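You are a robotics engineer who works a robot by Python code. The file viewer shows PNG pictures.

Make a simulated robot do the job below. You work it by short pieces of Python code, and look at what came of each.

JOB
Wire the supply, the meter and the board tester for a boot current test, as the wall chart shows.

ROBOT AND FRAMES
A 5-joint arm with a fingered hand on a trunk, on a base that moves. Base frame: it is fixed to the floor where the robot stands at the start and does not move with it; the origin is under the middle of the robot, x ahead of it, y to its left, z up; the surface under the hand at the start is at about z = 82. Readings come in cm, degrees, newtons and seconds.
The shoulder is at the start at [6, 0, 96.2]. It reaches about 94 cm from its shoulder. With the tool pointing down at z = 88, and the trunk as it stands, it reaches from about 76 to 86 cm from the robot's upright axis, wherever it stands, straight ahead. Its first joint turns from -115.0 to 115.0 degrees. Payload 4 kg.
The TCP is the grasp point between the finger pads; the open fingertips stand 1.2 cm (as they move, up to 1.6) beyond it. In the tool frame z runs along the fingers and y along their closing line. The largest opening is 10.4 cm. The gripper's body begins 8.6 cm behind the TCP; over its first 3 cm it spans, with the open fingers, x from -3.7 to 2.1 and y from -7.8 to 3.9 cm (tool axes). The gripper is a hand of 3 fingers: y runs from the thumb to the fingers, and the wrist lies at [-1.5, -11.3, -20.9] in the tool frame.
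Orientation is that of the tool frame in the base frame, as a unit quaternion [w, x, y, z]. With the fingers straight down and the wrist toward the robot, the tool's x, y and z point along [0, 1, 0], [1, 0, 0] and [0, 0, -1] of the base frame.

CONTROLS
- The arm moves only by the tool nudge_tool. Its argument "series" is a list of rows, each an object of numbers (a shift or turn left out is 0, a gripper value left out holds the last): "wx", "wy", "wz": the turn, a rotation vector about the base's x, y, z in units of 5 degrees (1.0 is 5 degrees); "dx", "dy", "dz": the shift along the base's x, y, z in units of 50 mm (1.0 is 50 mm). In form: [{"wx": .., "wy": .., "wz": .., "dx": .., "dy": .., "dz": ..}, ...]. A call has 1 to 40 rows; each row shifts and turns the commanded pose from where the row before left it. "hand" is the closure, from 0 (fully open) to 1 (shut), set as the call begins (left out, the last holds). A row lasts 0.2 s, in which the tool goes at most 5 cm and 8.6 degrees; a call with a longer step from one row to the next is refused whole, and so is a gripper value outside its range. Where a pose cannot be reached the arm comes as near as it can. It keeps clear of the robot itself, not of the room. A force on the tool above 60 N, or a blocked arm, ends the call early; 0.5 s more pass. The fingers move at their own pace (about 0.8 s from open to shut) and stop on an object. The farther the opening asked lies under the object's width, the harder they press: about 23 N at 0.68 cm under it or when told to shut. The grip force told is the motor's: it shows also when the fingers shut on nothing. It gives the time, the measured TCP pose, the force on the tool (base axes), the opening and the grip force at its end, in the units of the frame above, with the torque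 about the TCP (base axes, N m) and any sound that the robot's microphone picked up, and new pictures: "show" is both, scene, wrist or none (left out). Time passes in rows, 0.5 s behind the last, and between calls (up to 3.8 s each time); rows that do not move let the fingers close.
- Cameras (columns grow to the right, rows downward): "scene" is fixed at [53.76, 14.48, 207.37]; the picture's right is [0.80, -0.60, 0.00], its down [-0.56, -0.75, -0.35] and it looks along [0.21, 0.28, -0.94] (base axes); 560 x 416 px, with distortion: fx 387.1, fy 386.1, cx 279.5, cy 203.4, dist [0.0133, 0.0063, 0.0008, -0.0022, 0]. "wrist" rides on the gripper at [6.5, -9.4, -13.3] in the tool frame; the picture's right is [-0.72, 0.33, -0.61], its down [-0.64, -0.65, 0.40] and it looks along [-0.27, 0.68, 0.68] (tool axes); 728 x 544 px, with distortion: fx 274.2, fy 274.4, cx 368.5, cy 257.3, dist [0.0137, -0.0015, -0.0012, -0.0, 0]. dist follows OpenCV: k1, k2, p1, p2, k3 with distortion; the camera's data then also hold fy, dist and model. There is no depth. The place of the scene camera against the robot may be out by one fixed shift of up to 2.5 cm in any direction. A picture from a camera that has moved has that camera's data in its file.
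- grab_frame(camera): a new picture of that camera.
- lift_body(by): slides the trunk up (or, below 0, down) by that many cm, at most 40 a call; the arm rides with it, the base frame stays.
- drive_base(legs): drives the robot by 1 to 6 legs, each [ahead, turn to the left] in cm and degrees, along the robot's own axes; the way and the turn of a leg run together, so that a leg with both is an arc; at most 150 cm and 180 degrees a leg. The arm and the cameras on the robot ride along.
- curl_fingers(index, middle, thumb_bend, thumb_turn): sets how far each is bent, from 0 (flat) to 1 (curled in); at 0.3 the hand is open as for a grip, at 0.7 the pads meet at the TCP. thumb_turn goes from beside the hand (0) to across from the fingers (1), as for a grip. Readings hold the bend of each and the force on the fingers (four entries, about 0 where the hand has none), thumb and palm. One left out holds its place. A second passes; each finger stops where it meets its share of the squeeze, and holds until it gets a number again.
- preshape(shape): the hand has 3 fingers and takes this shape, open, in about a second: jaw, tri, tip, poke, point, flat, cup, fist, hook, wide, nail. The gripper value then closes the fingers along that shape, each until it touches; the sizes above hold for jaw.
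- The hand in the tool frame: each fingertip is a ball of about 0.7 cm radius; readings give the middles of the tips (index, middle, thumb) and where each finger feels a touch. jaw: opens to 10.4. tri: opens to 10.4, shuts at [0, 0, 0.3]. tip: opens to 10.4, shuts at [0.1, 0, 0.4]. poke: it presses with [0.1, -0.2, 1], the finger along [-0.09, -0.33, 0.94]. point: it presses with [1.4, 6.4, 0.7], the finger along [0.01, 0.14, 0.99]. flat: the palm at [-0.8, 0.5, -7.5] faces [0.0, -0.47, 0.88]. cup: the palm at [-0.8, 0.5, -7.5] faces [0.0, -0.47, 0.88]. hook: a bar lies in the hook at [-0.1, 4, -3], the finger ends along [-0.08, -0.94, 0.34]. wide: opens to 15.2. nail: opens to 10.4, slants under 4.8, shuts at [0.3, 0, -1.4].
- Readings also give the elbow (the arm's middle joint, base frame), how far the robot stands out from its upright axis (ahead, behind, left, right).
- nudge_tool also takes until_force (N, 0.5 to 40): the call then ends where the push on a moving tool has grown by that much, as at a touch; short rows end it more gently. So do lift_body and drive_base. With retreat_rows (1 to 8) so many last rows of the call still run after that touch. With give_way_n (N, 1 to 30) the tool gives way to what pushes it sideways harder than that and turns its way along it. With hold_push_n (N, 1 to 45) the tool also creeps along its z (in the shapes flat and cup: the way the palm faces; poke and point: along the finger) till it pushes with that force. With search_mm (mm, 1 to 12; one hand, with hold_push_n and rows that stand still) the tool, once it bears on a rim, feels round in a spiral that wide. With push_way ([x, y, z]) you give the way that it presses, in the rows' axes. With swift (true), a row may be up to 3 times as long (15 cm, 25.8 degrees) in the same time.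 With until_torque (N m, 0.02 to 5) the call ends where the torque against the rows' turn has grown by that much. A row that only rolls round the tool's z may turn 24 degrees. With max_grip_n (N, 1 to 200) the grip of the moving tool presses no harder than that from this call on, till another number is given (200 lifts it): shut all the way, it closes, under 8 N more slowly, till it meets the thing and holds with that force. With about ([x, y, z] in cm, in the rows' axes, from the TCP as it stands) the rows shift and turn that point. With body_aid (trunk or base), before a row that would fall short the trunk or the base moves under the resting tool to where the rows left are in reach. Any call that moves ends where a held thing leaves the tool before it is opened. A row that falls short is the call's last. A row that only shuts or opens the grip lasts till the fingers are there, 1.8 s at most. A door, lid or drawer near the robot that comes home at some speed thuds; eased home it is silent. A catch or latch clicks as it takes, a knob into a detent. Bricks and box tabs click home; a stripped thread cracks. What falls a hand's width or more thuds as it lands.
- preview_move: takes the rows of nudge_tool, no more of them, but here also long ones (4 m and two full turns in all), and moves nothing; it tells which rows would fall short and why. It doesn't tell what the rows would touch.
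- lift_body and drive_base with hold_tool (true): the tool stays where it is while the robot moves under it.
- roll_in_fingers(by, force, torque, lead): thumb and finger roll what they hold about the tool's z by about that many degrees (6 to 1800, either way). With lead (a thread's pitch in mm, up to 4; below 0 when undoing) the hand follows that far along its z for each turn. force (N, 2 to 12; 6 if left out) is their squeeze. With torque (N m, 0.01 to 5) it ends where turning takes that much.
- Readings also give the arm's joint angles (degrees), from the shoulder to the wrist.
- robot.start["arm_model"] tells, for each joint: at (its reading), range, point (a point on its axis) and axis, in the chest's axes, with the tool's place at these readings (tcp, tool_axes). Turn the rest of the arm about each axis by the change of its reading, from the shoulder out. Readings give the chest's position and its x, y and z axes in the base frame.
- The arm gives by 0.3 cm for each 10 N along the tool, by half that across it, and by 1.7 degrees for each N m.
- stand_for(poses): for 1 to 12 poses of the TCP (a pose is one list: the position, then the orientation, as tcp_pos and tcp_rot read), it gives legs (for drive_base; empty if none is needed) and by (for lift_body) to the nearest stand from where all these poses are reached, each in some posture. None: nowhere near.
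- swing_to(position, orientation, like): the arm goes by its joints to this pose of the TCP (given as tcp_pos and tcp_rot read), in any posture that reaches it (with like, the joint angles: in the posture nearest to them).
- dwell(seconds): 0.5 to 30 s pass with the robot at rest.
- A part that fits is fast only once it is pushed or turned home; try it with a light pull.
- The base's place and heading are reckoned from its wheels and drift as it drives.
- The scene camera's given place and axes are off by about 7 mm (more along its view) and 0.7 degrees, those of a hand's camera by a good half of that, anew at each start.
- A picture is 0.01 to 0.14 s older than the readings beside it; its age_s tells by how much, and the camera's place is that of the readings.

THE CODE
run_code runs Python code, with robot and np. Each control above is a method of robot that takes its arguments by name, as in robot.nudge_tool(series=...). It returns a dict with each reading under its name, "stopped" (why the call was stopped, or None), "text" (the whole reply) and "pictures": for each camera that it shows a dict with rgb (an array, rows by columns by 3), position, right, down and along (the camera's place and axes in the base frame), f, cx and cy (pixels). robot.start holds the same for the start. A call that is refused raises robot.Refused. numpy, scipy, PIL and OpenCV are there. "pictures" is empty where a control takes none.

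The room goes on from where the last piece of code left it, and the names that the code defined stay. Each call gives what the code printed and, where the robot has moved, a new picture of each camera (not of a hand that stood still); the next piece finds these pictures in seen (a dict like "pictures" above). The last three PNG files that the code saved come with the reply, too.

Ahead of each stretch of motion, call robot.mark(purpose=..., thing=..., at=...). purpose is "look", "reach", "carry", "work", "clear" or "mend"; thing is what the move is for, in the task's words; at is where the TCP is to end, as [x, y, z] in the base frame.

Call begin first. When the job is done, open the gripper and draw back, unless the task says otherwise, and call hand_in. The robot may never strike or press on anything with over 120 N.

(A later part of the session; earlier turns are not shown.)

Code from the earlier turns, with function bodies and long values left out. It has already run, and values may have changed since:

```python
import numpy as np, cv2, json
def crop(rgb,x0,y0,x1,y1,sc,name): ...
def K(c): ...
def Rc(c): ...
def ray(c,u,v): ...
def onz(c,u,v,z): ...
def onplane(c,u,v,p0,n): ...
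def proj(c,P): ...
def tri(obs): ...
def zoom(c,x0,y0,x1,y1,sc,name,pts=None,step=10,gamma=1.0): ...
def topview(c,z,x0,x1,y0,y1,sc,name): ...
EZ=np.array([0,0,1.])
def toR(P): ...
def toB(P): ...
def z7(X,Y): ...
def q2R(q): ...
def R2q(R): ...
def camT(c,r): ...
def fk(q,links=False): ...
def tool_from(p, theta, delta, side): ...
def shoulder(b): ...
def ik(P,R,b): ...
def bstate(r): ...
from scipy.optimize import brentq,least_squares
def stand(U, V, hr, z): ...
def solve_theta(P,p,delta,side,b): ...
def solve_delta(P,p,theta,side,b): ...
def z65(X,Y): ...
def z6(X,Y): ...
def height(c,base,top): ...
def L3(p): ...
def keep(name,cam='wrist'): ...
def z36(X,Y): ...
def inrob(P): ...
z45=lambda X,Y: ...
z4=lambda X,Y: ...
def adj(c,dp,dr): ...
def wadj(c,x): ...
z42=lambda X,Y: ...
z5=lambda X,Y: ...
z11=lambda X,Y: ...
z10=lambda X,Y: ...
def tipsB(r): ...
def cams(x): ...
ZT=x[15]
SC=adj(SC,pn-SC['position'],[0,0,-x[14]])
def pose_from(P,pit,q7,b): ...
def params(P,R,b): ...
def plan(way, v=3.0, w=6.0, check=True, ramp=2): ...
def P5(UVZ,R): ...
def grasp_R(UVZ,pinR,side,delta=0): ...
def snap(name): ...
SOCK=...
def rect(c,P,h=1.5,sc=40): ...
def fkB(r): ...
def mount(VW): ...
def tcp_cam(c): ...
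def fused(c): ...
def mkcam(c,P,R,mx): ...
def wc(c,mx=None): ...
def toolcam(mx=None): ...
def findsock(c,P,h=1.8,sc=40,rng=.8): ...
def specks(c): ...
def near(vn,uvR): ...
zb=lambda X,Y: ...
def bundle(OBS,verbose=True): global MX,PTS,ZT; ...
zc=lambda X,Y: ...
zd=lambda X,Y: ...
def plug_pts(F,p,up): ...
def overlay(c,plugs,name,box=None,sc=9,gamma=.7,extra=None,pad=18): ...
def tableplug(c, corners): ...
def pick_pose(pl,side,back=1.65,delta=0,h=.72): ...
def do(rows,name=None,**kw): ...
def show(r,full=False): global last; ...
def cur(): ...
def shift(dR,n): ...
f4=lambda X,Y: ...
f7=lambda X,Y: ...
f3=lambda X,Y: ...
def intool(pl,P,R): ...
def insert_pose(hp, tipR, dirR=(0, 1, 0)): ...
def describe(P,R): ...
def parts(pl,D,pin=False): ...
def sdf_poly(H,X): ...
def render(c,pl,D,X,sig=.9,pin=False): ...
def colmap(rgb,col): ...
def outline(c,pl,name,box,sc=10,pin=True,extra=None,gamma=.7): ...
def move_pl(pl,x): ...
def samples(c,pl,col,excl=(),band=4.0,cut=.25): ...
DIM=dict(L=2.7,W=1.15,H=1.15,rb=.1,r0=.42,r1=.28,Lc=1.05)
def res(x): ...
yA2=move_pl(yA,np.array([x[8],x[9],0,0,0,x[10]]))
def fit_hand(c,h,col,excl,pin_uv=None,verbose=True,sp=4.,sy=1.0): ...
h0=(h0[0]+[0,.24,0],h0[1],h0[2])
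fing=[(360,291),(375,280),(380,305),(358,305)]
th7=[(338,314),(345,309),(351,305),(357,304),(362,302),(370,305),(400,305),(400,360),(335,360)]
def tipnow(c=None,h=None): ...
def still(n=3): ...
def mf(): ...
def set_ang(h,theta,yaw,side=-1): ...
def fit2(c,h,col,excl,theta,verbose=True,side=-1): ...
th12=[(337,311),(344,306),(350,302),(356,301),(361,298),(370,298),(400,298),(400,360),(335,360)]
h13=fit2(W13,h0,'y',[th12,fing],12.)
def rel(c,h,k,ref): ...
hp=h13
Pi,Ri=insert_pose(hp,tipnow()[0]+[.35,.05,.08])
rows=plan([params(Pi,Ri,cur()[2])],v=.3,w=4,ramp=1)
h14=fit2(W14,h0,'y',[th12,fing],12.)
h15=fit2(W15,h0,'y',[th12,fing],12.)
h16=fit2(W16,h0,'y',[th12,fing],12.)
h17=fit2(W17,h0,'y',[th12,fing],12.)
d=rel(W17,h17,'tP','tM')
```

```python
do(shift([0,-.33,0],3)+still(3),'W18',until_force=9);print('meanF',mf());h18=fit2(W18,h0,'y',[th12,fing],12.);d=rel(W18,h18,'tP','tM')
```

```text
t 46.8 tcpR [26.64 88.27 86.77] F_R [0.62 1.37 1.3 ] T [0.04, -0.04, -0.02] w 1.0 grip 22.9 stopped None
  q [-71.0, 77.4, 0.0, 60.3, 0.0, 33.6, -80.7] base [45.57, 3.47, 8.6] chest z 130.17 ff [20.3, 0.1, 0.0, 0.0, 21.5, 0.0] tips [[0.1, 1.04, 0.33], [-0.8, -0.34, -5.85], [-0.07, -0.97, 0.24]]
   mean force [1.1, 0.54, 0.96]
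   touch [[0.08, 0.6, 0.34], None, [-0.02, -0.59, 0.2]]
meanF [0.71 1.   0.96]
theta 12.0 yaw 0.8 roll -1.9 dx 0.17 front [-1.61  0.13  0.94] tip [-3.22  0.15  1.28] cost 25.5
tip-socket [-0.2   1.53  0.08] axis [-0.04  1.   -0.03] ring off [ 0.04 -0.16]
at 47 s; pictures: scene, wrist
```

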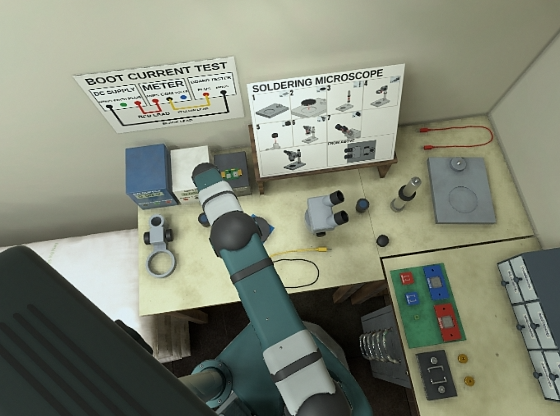

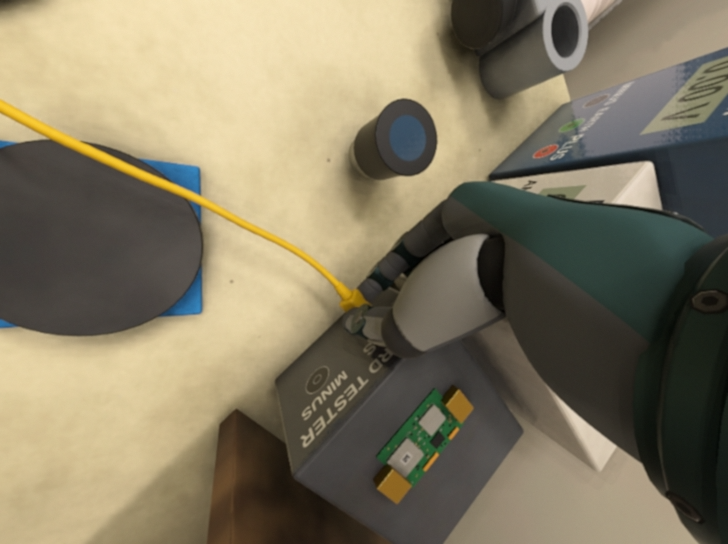

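```python
S2=dict(SC);S2['rgb']=seen['scene']['rgb']
zoom(S2,265,235,355,300,10,'a.png',pts=proj(SC,[yA2[0],yA2[0]-2.7*yA2[1]]))
TIPC=np.array([.08,0,.2])
PA,RA,th=pick_pose(yA2,-1,back=1.55,h=.95);print(toR(PA),th)
P0,R0_,b=cur();p0=params(P0,R0_,b)
w1=p0.copy();w1[:3]+=-2.2*R0_[:,2]+toB([0,-.3,0]);w2=p0.copy();w2[:3]=toB([27.5,84.5,94])
e=params(PA+toB([-2.5,-3.0,4.5]),RA,b);w3=.25*p0+.75*e;w3[:3]=toB([42,66,94])
rows=plan([w1,w2,w3,e],v=3,w=6);print(robot.preview_move(series=rows)['text'])
robot.mark(purpose='clear',thing='yellow plug in board tester PLUS',at=L3(w2[:3]))
do(still(2)+rows[:6],'W19',hand=0.70)
robot.mark(purpose='reach',thing='yellow lead, second plug',at=L3(e[:3]))
do(plan([w3,e],v=3,w=6),'W20')
zoom(W19,270,260,420,400,7,'b.png',gamma=.7)
overlay(wc(W20),[yA2],'c.png')
```

```text
a.png px = (X/10+264.5, Y/10+234.5)
[56.81 66.31 83.15] 14.870718877352564
rows 22 qmin [-72.22  44.68   0.    61.92   0.   -56.31 -80.55  30.19] qmax [-34.8   75.98   0.   141.1    0.    33.35 -21.43  63.36]
every row is in reach
fingertips at the last pose, as now bent (base frame): [[78.5, 30.3, 87.3], [77.4, 29.5, 93.5], [77.6, 28.6, 87.4]]
t 49.5 tcpR [30.7  79.99 93.91] F_R [-0.51  0.52  0.2 ] T [0.0, -0.01, 0.01] w 3.15 grip 0.1 stopped None
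  q [-69.4, 55.2, 0.0, 95.6, 0.0, 17.1, -74.6] base [45.57, 3.47, 8.6] chest z 130.16 ff [0.1, 0.0, 0.0, 0.0, 0.1, 0.0] tips [[0.0, 2.19, 0.52], [-0.86, -0.39, -4.63], [-0.03, -2.33, 0.36]]
rows 17 qmin [-69.09  44.67   0.    97.85   0.   -56.27 -72.94  30.22] qmax [-34.76  61.1    0.   141.04   0.    15.04 -21.43  51.24]
t 53.4 tcpR [54.14 63.35 87.87] F_R [ 0.58 -0.02  0.5 ] T [0.03, -0.03, 0.02] w 3.15 grip 0.1 stopped None
  q [-35.1, 60.7, 0.0, 135.9, 0.0, -55.9, -21.4] base [45.57, 3.47, 8.6] chest z 130.16 ff [0.0, 0.0, 0.0, 0.1, 0.1, 0.1] tips [[0.0, 2.19, 0.52], [-0.86, -0.39, -4.63], [-0.03, -2.33, 0.36]]
b.png px = (X/7+269.5, Y/7+259.5)
c.png px = (X/12+310.5, Y/12+271.5)
at 53 s; pictures: scene, wrist, a.png, b.png, c.png
```

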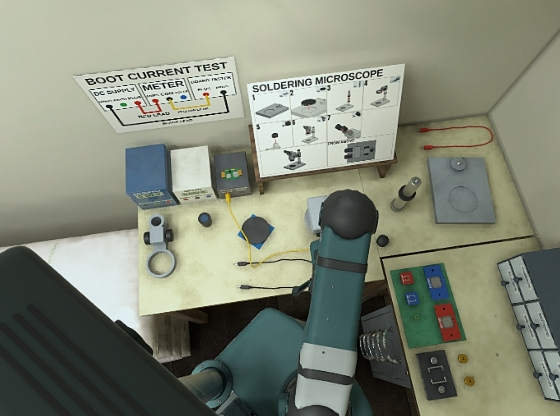

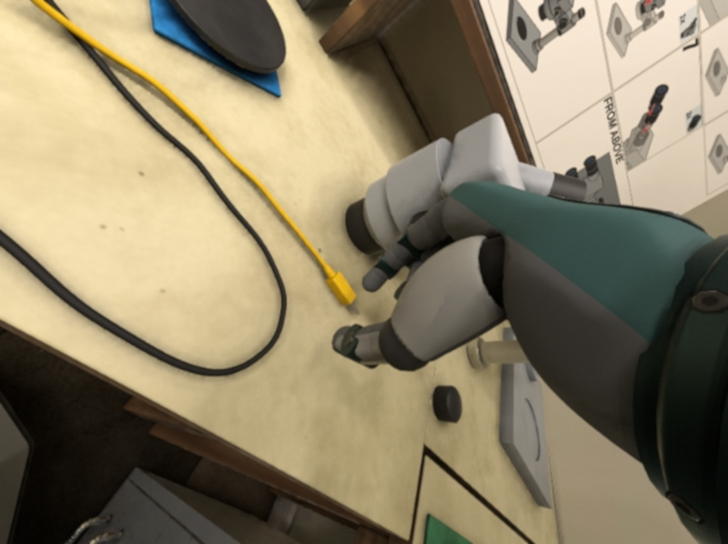

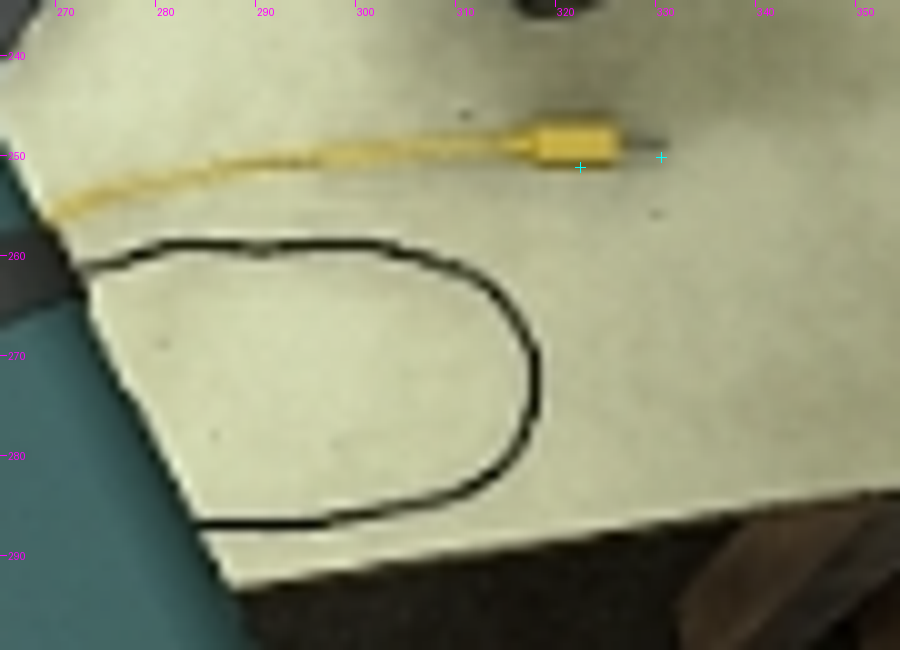

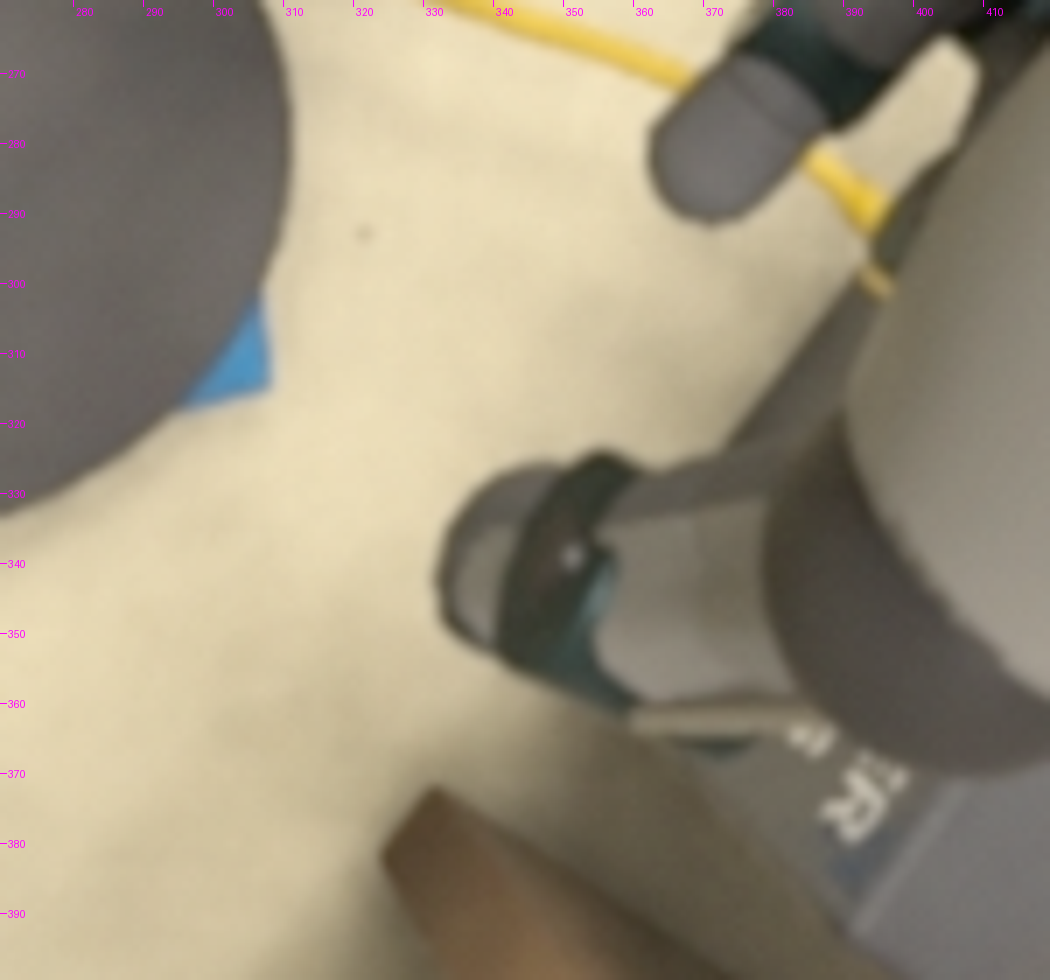

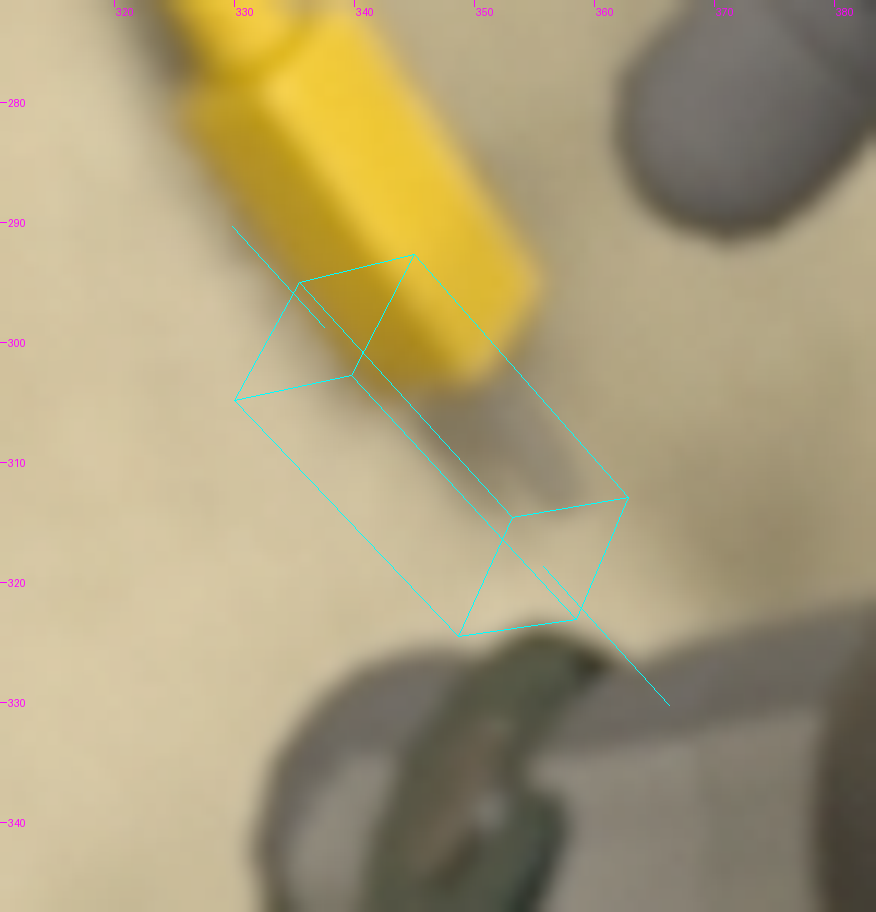

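```python
def fit_table(c,pl,col,excl=()):
    x=np.zeros(3);mk=lambda x:move_pl(pl,np.array([x[0],x[1],0,0,0,x[2]]))
    for it in range(3):
        X,m=samples(c,mk(x),col,excl)
        sol=least_squares(lambda x:(render(c,mk(x),DIM,X,sig=1.2)[0]-m)/.15,x,loss='soft_l1',x_scale=[.1,.1,2]);x=sol.x
    g=mk(x);print('front',toR(g[0]),'dir %.1f'%np.degrees(np.arctan2(*toR(g[1])[1::-1])),'cost %.0f'%sol.cost);return g
def guess(c,rear,front):
    a,b_=onz(c,*rear,ZT+.585),onz(c,*front,ZT+.585);p=(b_-a)/np.linalg.norm(b_-a);return ((a+b_)/2+1.39*p,p,EZ)
c=wc(W20);yA3=fit_table(c,guess(c,(332,277),(348,298)),'y')
outline(c,yA3,'a.png',[305,245,385,330])
zoom(W20,330,100,530,290,5,'b.png',step=20,gamma=.7,pts=proj(c,toB([[54.86,70.3,90.49],[52.24,70.68,96.48],[52.27,70.52,93.2]])))
for back in (1.55,2.1): print(toR(pick_pose(yA3,-1,back=back,h=.95)[0]),pick_pose(yA3,-1,back=back,h=.95)[2])
print('lower body',[toR(onz(wc(W7),*f7(*p),ZT)) for p in[(47,680),(90,830),(160,890)]])
```

```text
front [56.87 67.15 82.57] dir -7.9 cost 73
a.png px = (X/10+304.5, Y/10+244.5)
b.png px = (X/5+329.5, Y/5+99.5)
[55.39 67.36 83.14] 8.000305245348624
[54.84 67.43 83.14] 7.469848271227345
lower body [array([52.49, 74.62, 81.98]), array([54.9 , 72.94, 81.98]), array([57.13, 74.18, 81.98])]
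at 53 s; pictures: a.png, b.png
```

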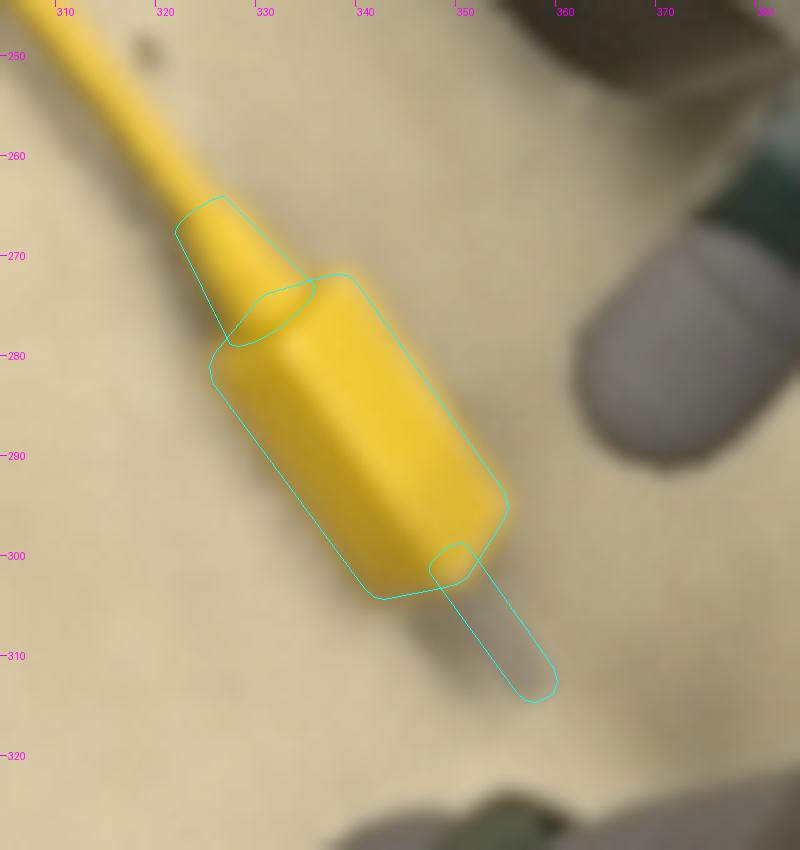

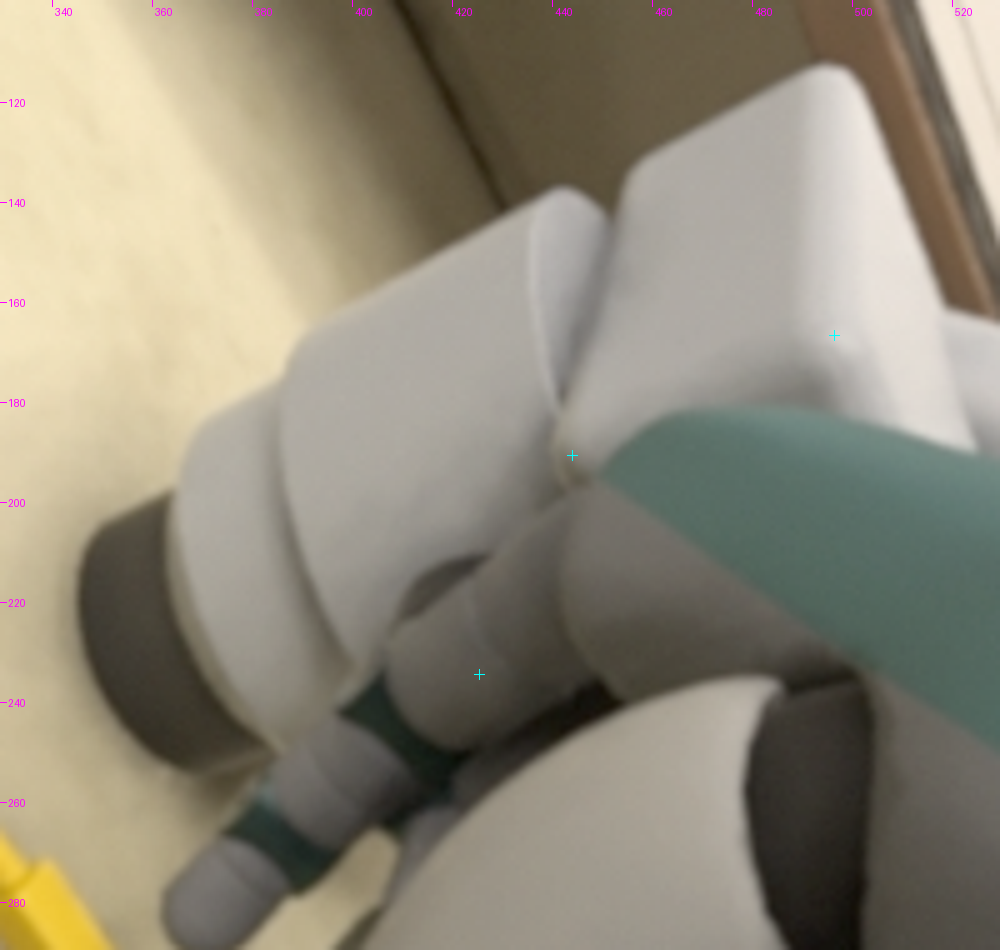

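```python
d3=np.radians(3);pin3=[np.cos(d3),np.sin(d3)]
Ic=toR(yA3[0]-1.85*yA3[1]);print(Ic)
Rg,th=grasp_R([55.3,63.2,83.25],pin3,-1,delta=1.5)
Pg=toB([Ic[0]+.1,Ic[1]+1.55,0])-Rg@np.array([.09,5.8,.19]);Pg[2]=83.25
Rg,th=grasp_R(toR(Pg),pin3,-1,delta=1.5);print(toR(Pg),th,'index',toR(Pg+Rg@[.09,5.8,.19]),'thumb',toR(Pg+Rg@[.06,-5.9,.14]),'PIP outer',toR(Pg+Rg@[.4,6.5,-2.5]))
e=params(Pg,Rg,cur()[2]);w=e.copy();w[:3]+=toB([-.3,-.3,2.2])
robot.mark(purpose='reach',thing='yellow lead, second plug',at=L3(Pg))
do(plan([w,e],v=1.2),'W21',hand=0.0,until_force=3)
outline(wc(W21),yA3,'a.png',[330,200,430,300],extra=proj(toolcam(),last['fingertips']))
print([toR(t) for t in tipsB(last)])
```

```text
[55.04 67.41 82.57]
[55.47 63.17 83.25] 17.115287828946233 index [55.14 68.96 82.89] thumb [55.77 57.28 83.25] PIP outer [54.01 69.66 85.35]
rows 7 qmin [-34.86  61.15   0.   129.51   0.   -57.44 -27.98  33.12] qmax [-33.7   69.08   0.   135.69   0.   -56.09 -22.56  36.38]
t 56.0 tcpR [55.47 63.21 83.24] F_R [-0.39  0.93  0.8 ] T [0.0, 0.01, -0.02] w 9.85 grip 0.0 stopped None
  q [-33.7, 69.3, 0.0, 129.3, 0.0, -57.5, -27.8] base [45.57, 3.47, 8.6] chest z 130.16 ff [0.0, 0.0, 0.0, 0.0, 0.1, 0.1] tips [[0.02, 5.79, 0.12], [-0.86, -0.39, -4.63], [0.0, -5.89, 0.17]]
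a.png px = (X/10+329.5, Y/10+199.5)
[array([55.2 , 68.99, 82.99]), array([54.96, 62.9 , 87.93]), array([55.8 , 57.33, 83.21])]
at 56 s; pictures: scene, wrist, a.png
```

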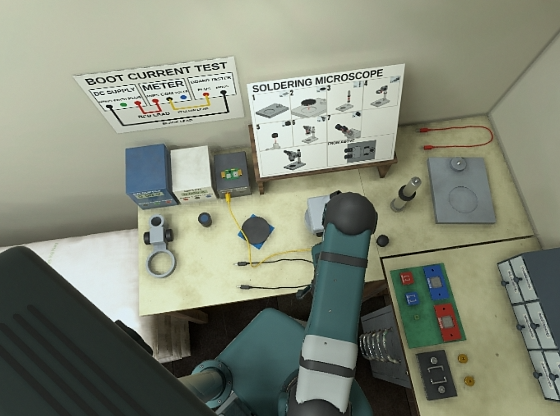

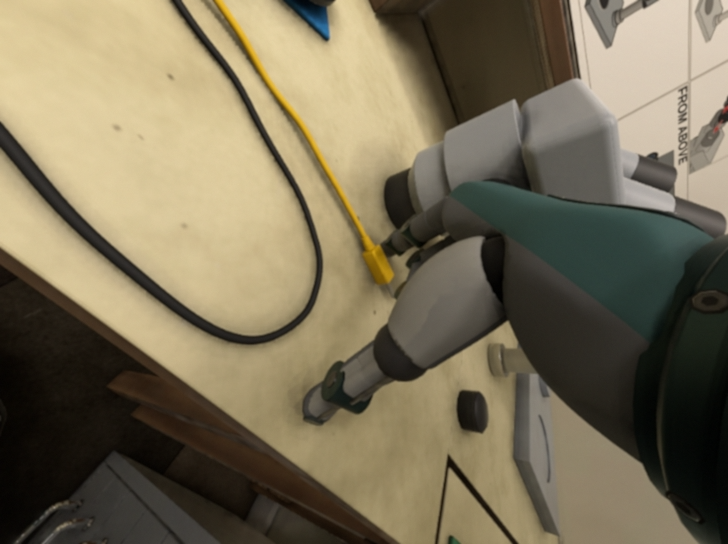

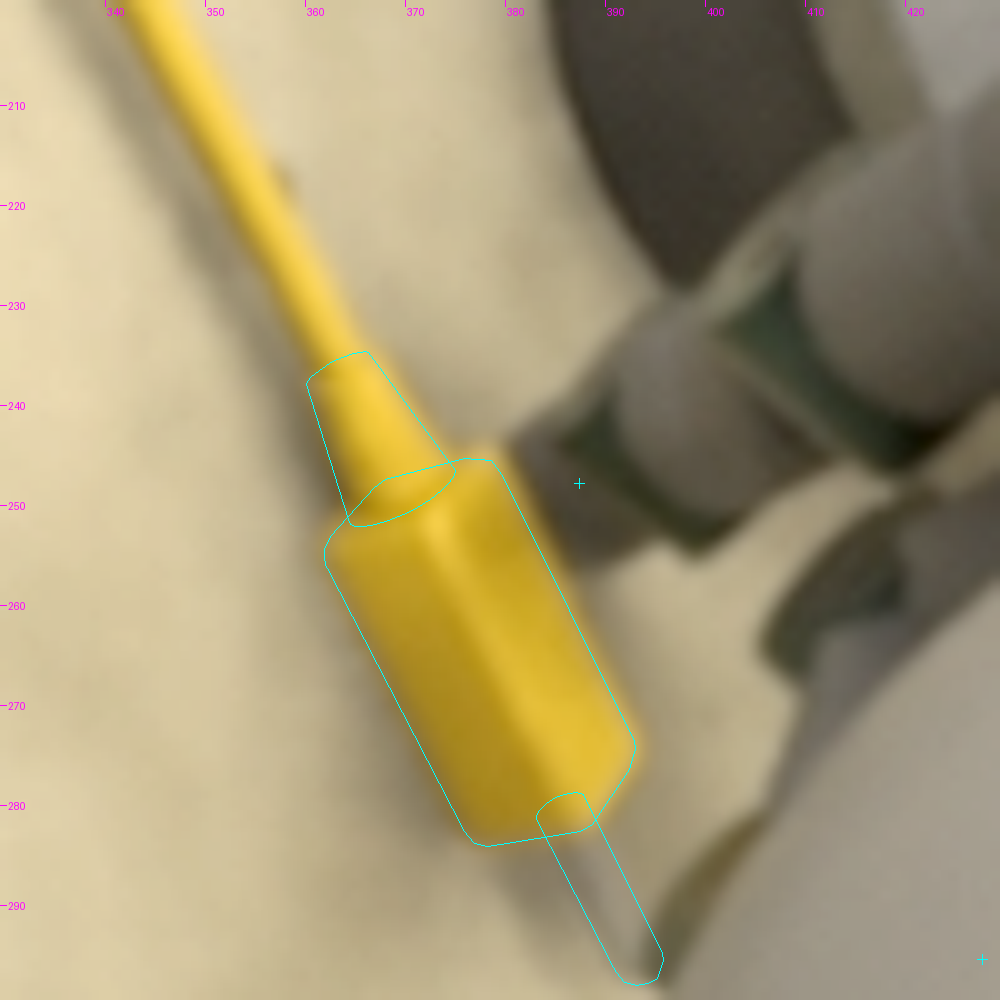

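```python
do(shift([0,0,-.05],1)+still(1),'W22',hand=0.48)
c=wc(W22);print([toR(t) for t in tipsB(last)])
zoom(W22,320,220,420,330,9,'a.png',gamma=.7)
```

```text
t 58.1 tcpR [55.54 63.04 83.34] F_R [ 0.12 -2.1   3.6 ] T [0.12, -0.07, 0.0] w 5.52 grip 0.0 stopped None
  q [-33.7, 69.3, 0.0, 129.5, 0.0, -57.9, -27.8] base [45.56, 3.47, 8.6] chest z 130.16 ff [3.1, 0.0, 0.0, 0.2, 0.0, 0.0] tips [[0.09, 3.63, 0.48], [-0.86, -0.39, -4.63], [-0.05, -3.57, 0.33]]
   touch [[0.36, 3.95, 1.23], None, None]
[array([55.41, 66.65, 82.77]), array([55.02, 62.74, 88.03]), array([55.87, 59.47, 83.13])]
a.png px = (X/9+319.5, Y/9+219.5)
at 58 s; pictures: scene, wrist, a.png
```

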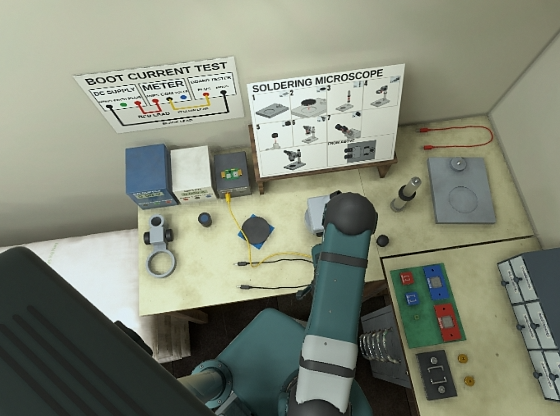

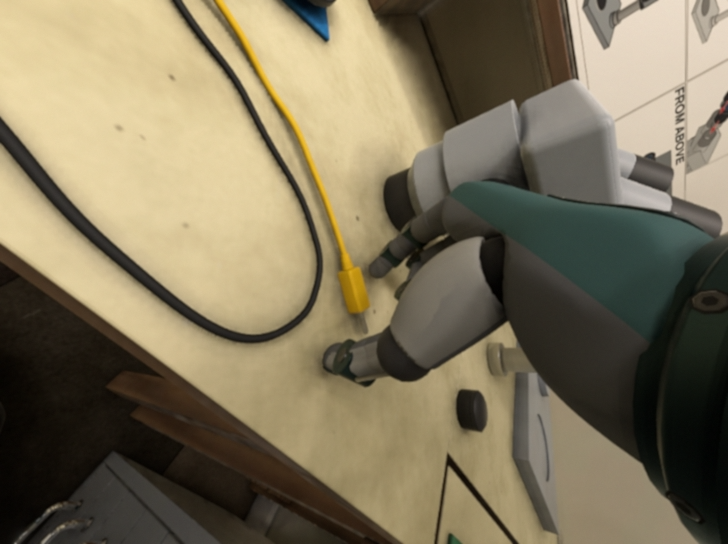

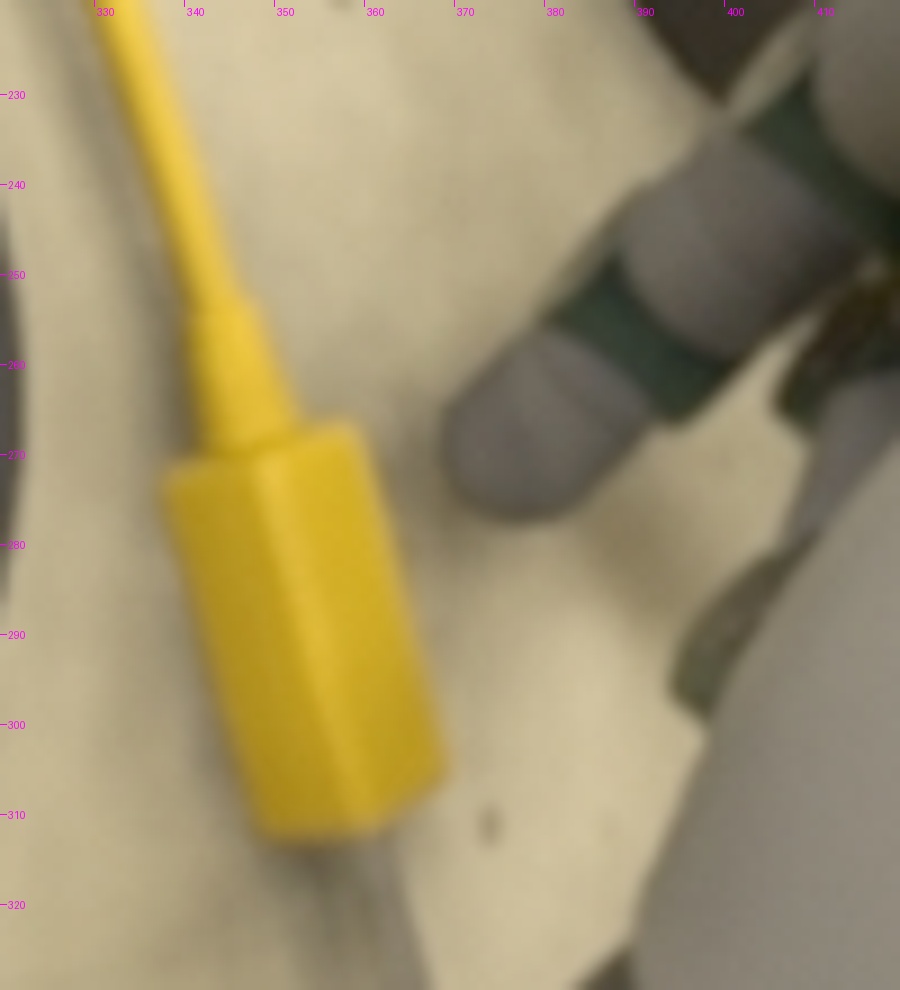

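```python
yA4=fit_table(c,guess(c,(348,272),(359,308)),'y');outline(c,yA4,'a.png',[320,240,400,340])
def options(pl,b=None,back=1.55,h=.95):
    b=b or cur()[2];out={}
    for side in(1,-1):
        C=pl[0]-pl[1]*back;C[2]=ZT+h
        try:
            th=solve_theta(C,pl[1],0,side,b);k=ik(C,tool_from(pl[1],th,0,side),b);print('  side',side,'theta %.1f'%th,k['q'],'D %.1f'%k['D'],'wrist',toR(k['wrist']))
        except Exception as ex: print('  side',side,'none')
options(yA4)
for hd in (70,100,130):
    print(hd);options(yA4,stand(38.3,24.7,hd,130.15))
```

```text
front [56.01 63.27 82.57] dir -26.7 cost 143
a.png px = (X/10+319.5, Y/10+239.5)
  side 1 theta 9.7 [ -38.5    75.18    0.     84.35    0.     58.53 -164.22] D 56.5 wrist [ 55.27  76.35 103.31]
  side -1 theta -4.5 [-31.84  69.39   0.   128.23   0.   -54.84   7.37] D 37.0 wrist [ 52.32  52.42 103.68]
70
  side 1 theta 5.2 [  -0.18   73.53    0.     88.39    0.     55.39 -171.32] D 55.0 wrist [ 56.68  75.64 103.64]
  side -1 theta -0.9 [  5.52  69.41   0.   129.53   0.   -55.94   1.53] D 36.4 wrist [ 51.17  52.99 103.83]
100
  side 1 theta 1.3 [  35.     73.83    0.     86.69    0.     56.49 -177.82] D 55.6 wrist [ 57.96  75.   103.82]
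  side -1 theta 2.1 [ 39.49  68.83   0.   128.04   0.   -53.91  -3.43] D 37.1 wrist [ 50.19  53.49 103.9 ]
130
  side 1 theta -1.1 [ 68.21  75.72   0.    80.71   0.    60.58 178.16] D 57.7 wrist [ 58.75  74.6  103.89]
  side -1 theta 3.8 [ 71.8   68.1    0.   124.48   0.   -49.75  -6.34] D 39.0 wrist [ 49.62  53.77 103.92]
at 58 s; pictures: a.png
```

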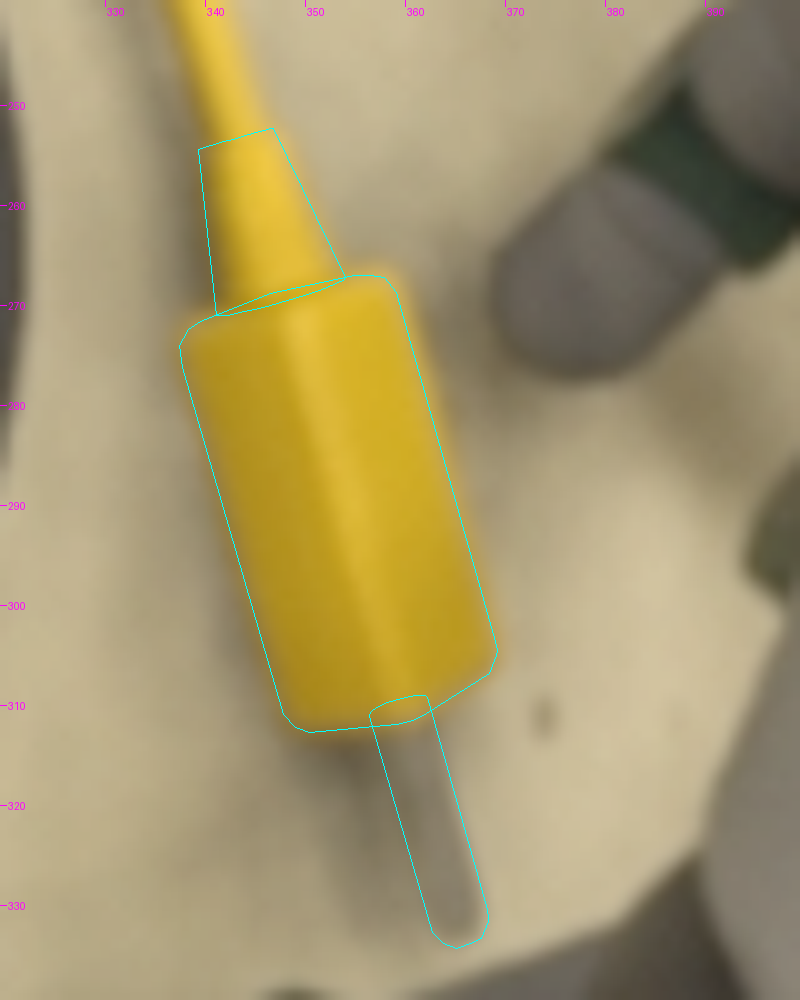

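```python
print([toR(onz(c,*p,ZT+.18))[:2] for p in[(290,180),(307,212),(317,242),(320,268),(315,297),(298,322),(270,337)]])
for back in(1.2,1.55):
    P,R,th=pick_pose(yA4,-1,back=back,h=.9);print(back,toR(P),th,[toR(P+R@np.array([0,y,.35]))[:2] for y in(-2.2,-1.7,1.7)])
```

```text
[array([47.23, 65.21]), array([49.2 , 64.86]), array([50.91, 64.11]), array([52.12, 63.09]), array([52.97, 61.54]), array([53.  , 59.75]), array([52.23, 58.19])]
1.2 [55.02 63.76 83.08] -3.9918242271439768 [array([54.01, 61.81]), array([54.24, 62.26]), array([55.77, 65.29])]
1.55 [54.71 63.92 83.08] -4.3559593282322195 [array([53.7 , 61.97]), array([53.92, 62.42]), array([55.45, 65.45])]
at 58 s; pictures: none, as the robot has not moved
```

```python
P,R,th=pick_pose(yA4,-1,back=1.55,h=.9)
robot.mark(purpose='reach',thing='yellow lead, second plug',at=L3(P))
e=params(P+[0,0,.75],R,cur()[2]);w=.5*(e+params(*cur()));w[2]=e[2]
do(plan([w,e],v=1.,w=7,ramp=1),hand=.55)
d=toR(P-cur()[0])
do(shift([d[0],d[1],0],1)+still(1)+shift([0,0,d[2]-.2],5),'W23',hand=.73,until_force=2)
print([toR(t) for t in tipsB(last)])
outline(wc(W23),yA4,'a.png',[320,260,400,350],extra=proj(toolcam(),last['fingertips']));print(intool(yA4,*fused(W23)))
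```

```text
rows 7 qmin [-33.39  67.64   0.   129.46   0.   -57.37 -25.03  36.17] qmax [-31.72  68.76   0.   129.92   0.   -54.41   7.2   36.4 ]
t 60.0 tcpR [54.51 63.91 83.61] F_R [-0.49  0.07  0.1 ] T [0.0, 0.0, 0.0] w 4.63 grip 0.0 stopped None
  q [-31.9, 68.3, 0.0, 129.0, 0.0, -54.3, 7.4] base [45.57, 3.47, 8.6] chest z 130.16 ff [0.0, 0.0, 0.0, 0.0, 0.0, 0.0] tips [[0.0, 3.01, 0.4], [-0.86, -0.39, -4.63], [0.0, -3.14, 0.27]]
t 62.0 tcpR [54.78 63.9  83.22] F_R [-0.01  0.22 -0.3 ] T [-0.01, -0.06, -0.01] w 2.74 grip 0.0 stopped stopped in row 7: the force on the tool changed by as much as was asked; the commanded pose now lies on the row's line, as far along as the tool got
  q [-31.8, 68.9, 0.0, 128.4, 0.0, -54.4, 7.0] base [45.57, 3.47, 8.6] chest z 130.16 ff [0.5, 0.0, 0.0, 0.1, 0.1, 0.0] tips [[-0.03, 2.14, 0.38], [-0.87, -0.46, -4.73], [-0.03, -2.19, 0.31]]
   touch [[0.24, 2.26, 1.23], None, None]
   stopped in row 7 the force on the tool changed by as much as was asked; the commanded pose now lies on the row's line, as far along as the tool got
[array([55.75, 65.81, 82.83]), array([55.67, 62.95, 87.87]), array([53.81, 61.94, 82.91])]
a.png px = (X/10+319.5, Y/10+259.5)
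(array([-1.42, -0.08,  0.59]), array([-1.  , -0.  , -0.07]), array([ 0.07, -0.  , -1.  ]))
at 62 s; pictures: scene, wrist, a.png
```

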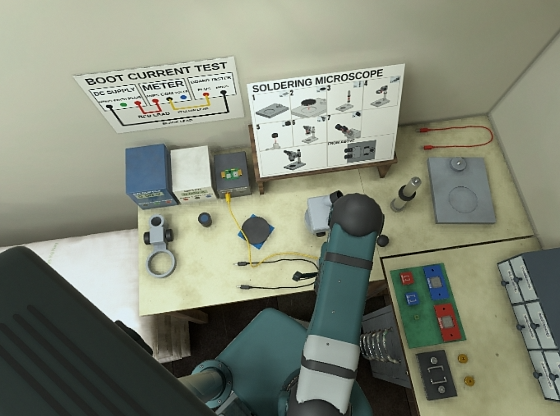

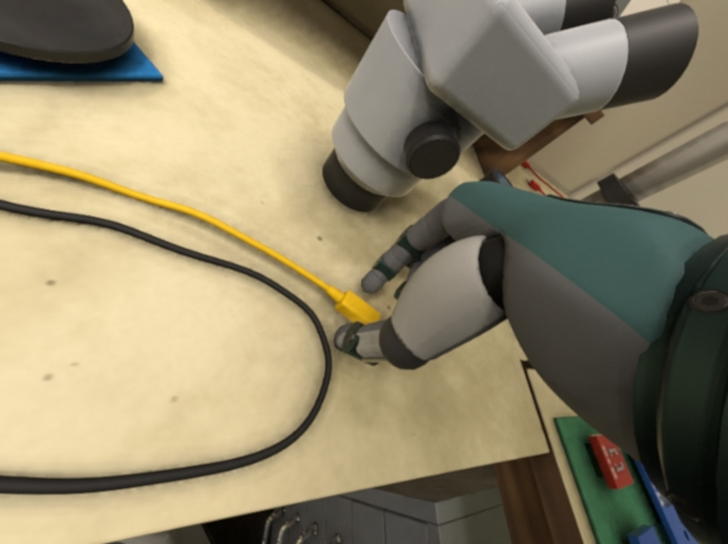

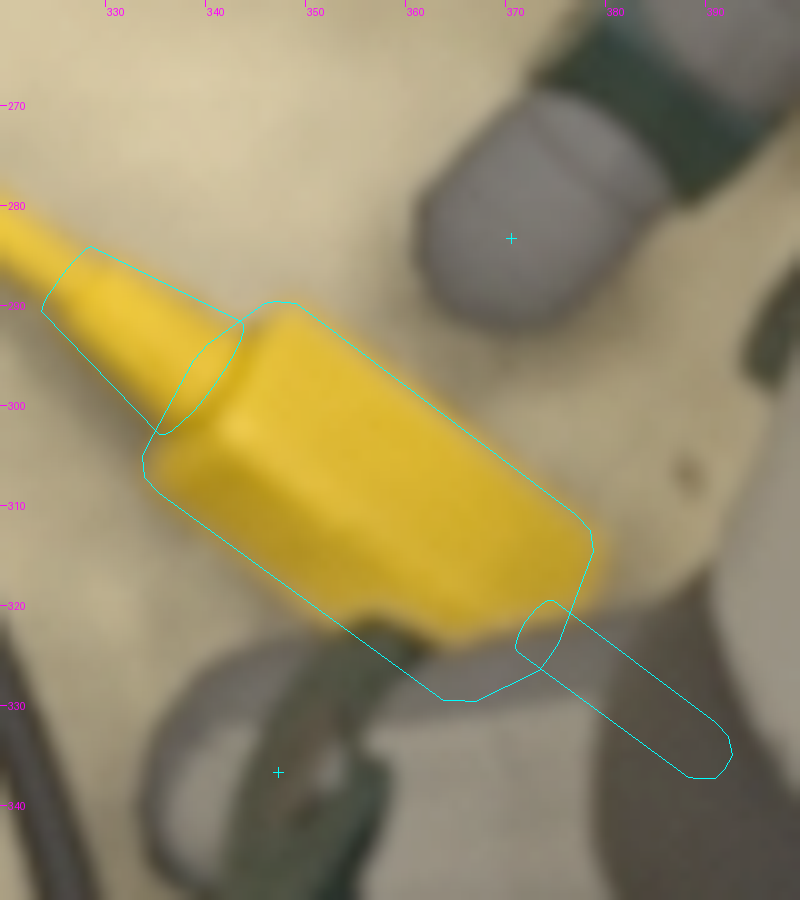

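```python
pd=toR(yA4[1])
do(shift(-.12*pd,1)+still(1),hand=1.0,max_grip_n=4)
do(shift([0,0,-.25],3),'W24',until_force=1.5);print([toR(t) for t in tipsB(last)])
outline(wc(W24),yA4,'a.png',[320,260,400,350],extra=proj(toolcam(),last['fingertips']))
```

```text
t 62.9 tcpR [54.63 64.04 83.22] F_R [-0.14  0.04  1.2 ] T [0.01, -0.01, 0.01] w 0.87 grip 1.2 stopped None
  q [-31.9, 68.9, 0.0, 128.4, 0.0, -54.4, 7.2] base [45.57, 3.47, 8.6] chest z 130.17 ff [2.3, 0.0, 0.0, 0.1, 0.8, 0.0] tips [[0.13, 1.34, 0.38], [-0.87, -0.46, -4.73], [0.0, -1.15, 0.31]]
   touch [[0.34, 1.3, 1.02], None, [-0.02, -0.46, 0.42]]
t 64.0 tcpR [54.6  64.04 83.25] F_R [ 0.1  -0.18  1.5 ] T [0.01, -0.03, 0.01] w 0.37 grip 3.9 stopped stopped in row 3: the force on the tool changed by as much as was asked; the commanded pose now lies on the row's line, as far along as the tool got
  q [-31.9, 68.8, 0.0, 128.5, 0.0, -54.4, 7.2] base [45.57, 3.47, 8.6] chest z 130.16 ff [6.4, 0.0, 0.0, 0.1, 5.4, 0.0] tips [[0.14, 1.17, 0.54], [-0.84, -0.41, -5.35], [-0.04, -1.08, 0.35]]
   touch [[0.16, 0.76, 0.66], None, [-0.03, -0.53, 0.43]]
   stopped in row 3 the force on the tool changed by as much as was asked; the commanded pose now lies on the row's line, as far along as the tool got
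[array([54.97, 65.17, 82.72]), array([55.54, 63.12, 88.52]), array([54.13, 63.07, 82.9 ])]
a.png px = (X/10+319.5, Y/10+259.5)
at 64 s; pictures: scene, wrist, a.png
```

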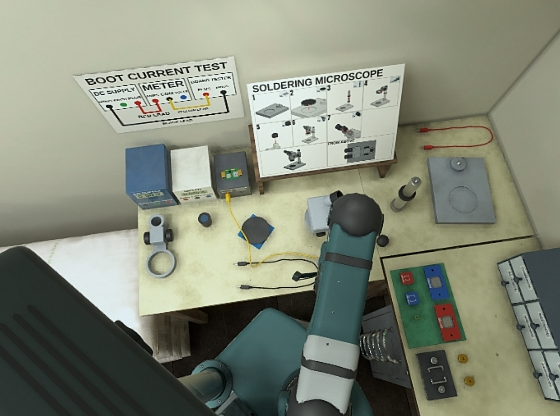

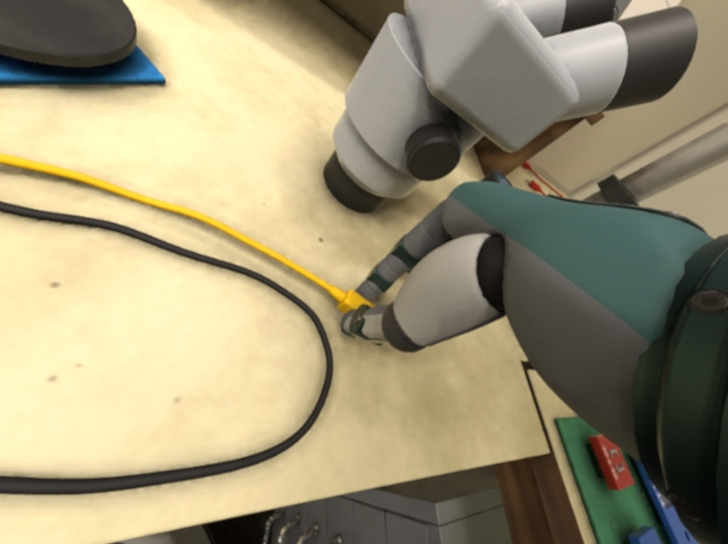

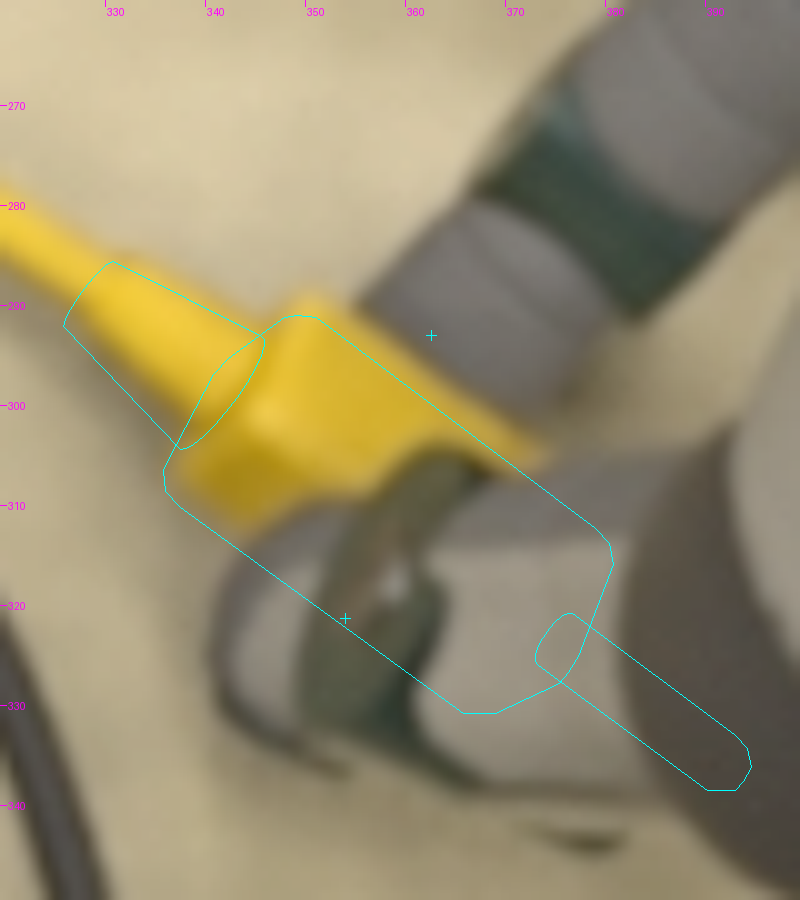

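```python
TC=np.array([.05,.05,.45]);P0,R0_,b=cur();C0=P0+R0_@TC;way=[]
for f in np.linspace(.25,1,4):
    a=np.radians(-26.7+f*28);p=toB([np.cos(a),np.sin(a),0]);C=C0+f*toB([.9,.8,0]);P=C
    for i in range(3):
        th=solve_theta(P,p,0,-1,b);R=tool_from(p,th,0,-1);P=C-R@TC
    way.append(params(P,R,b))
print(th,toR(P))
robot.mark(purpose='work',thing='turn yellow plug in the pinch',at=L3(P))
do(plan(way,v=1,w=5,ramp=1),'W25',until_force=8);print([toR(t) for t in tipsB(last)])
pl=(C+1.6*p+[0,0,ZT+.585-C[2]],p,EZ)
outline(wc(W25),pl,'a.png',[320,260,400,350],extra=proj(toolcam(),last['fingertips']))
h25=intool(pl,*fused(W25));print(h25)
for t_ in(8,12,16): fit2(W25,h25,'y',[th7],t_)
```

```text
15.676248179172475 [55.44 64.85 83.24]
rows 8 qmin [-34.28  68.09   0.   127.51   0.   -56.22 -25.01  36.95] qmax [-32.01  68.96   0.   128.41   0.   -53.11   4.91  37.42]
t 65.8 tcpR [54.94 64.51 83.28] F_R [ 0.69 -0.42  1.3 ] T [0.02, -0.01, -0.01] w 0.29 grip 4.2 stopped stopped in row 6: the force on the tool changed by as much as was asked; the commanded pose now lies on the row's line, as far along as the tool got
  q [-33.5, 68.1, 0.0, 127.7, 0.0, -53.2, -11.4] base [45.57, 3.47, 8.6] chest z 130.16 ff [6.2, 0.0, 0.0, 0.0, 5.7, 0.1] tips [[0.14, 1.17, 0.54], [-0.81, -0.3, -5.55], [-0.04, -1.08, 0.35]]
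   touch [[0.08, 0.66, 0.41], None, [-0.01, -0.57, 0.42]]
   stopped in row 6 the force on the tool changed by as much as was asked; the commanded pose now lies on the row's line, as far along as the tool got
[array([55.08, 65.67, 82.73]), array([55.02, 64.19, 88.89]), array([54.83, 63.43, 82.94])]
a.png px = (X/10+319.5, Y/10+259.5)
(array([-1.94,  0.78,  0.96]), array([-0.97,  0.2 ,  0.12]), array([-0.12, -0.  , -0.99]))
theta 8 yaw 6.6 roll -3.5 dx 0.18 front [-1.46  0.27  0.84] tip [-3.08  0.46  1.07] cost 60.6
theta 12 yaw 9.5 roll -2.8 dx 0.18 front [-1.39  0.34  0.94] tip [-2.98  0.62  1.27] cost 57.6
theta 16 yaw 12.3 roll -2.1 dx 0.18 front [-1.31  0.41  1.02] tip [-2.86  0.76  1.46] cost 54.2
at 66 s; pictures: scene, wrist, a.png
```

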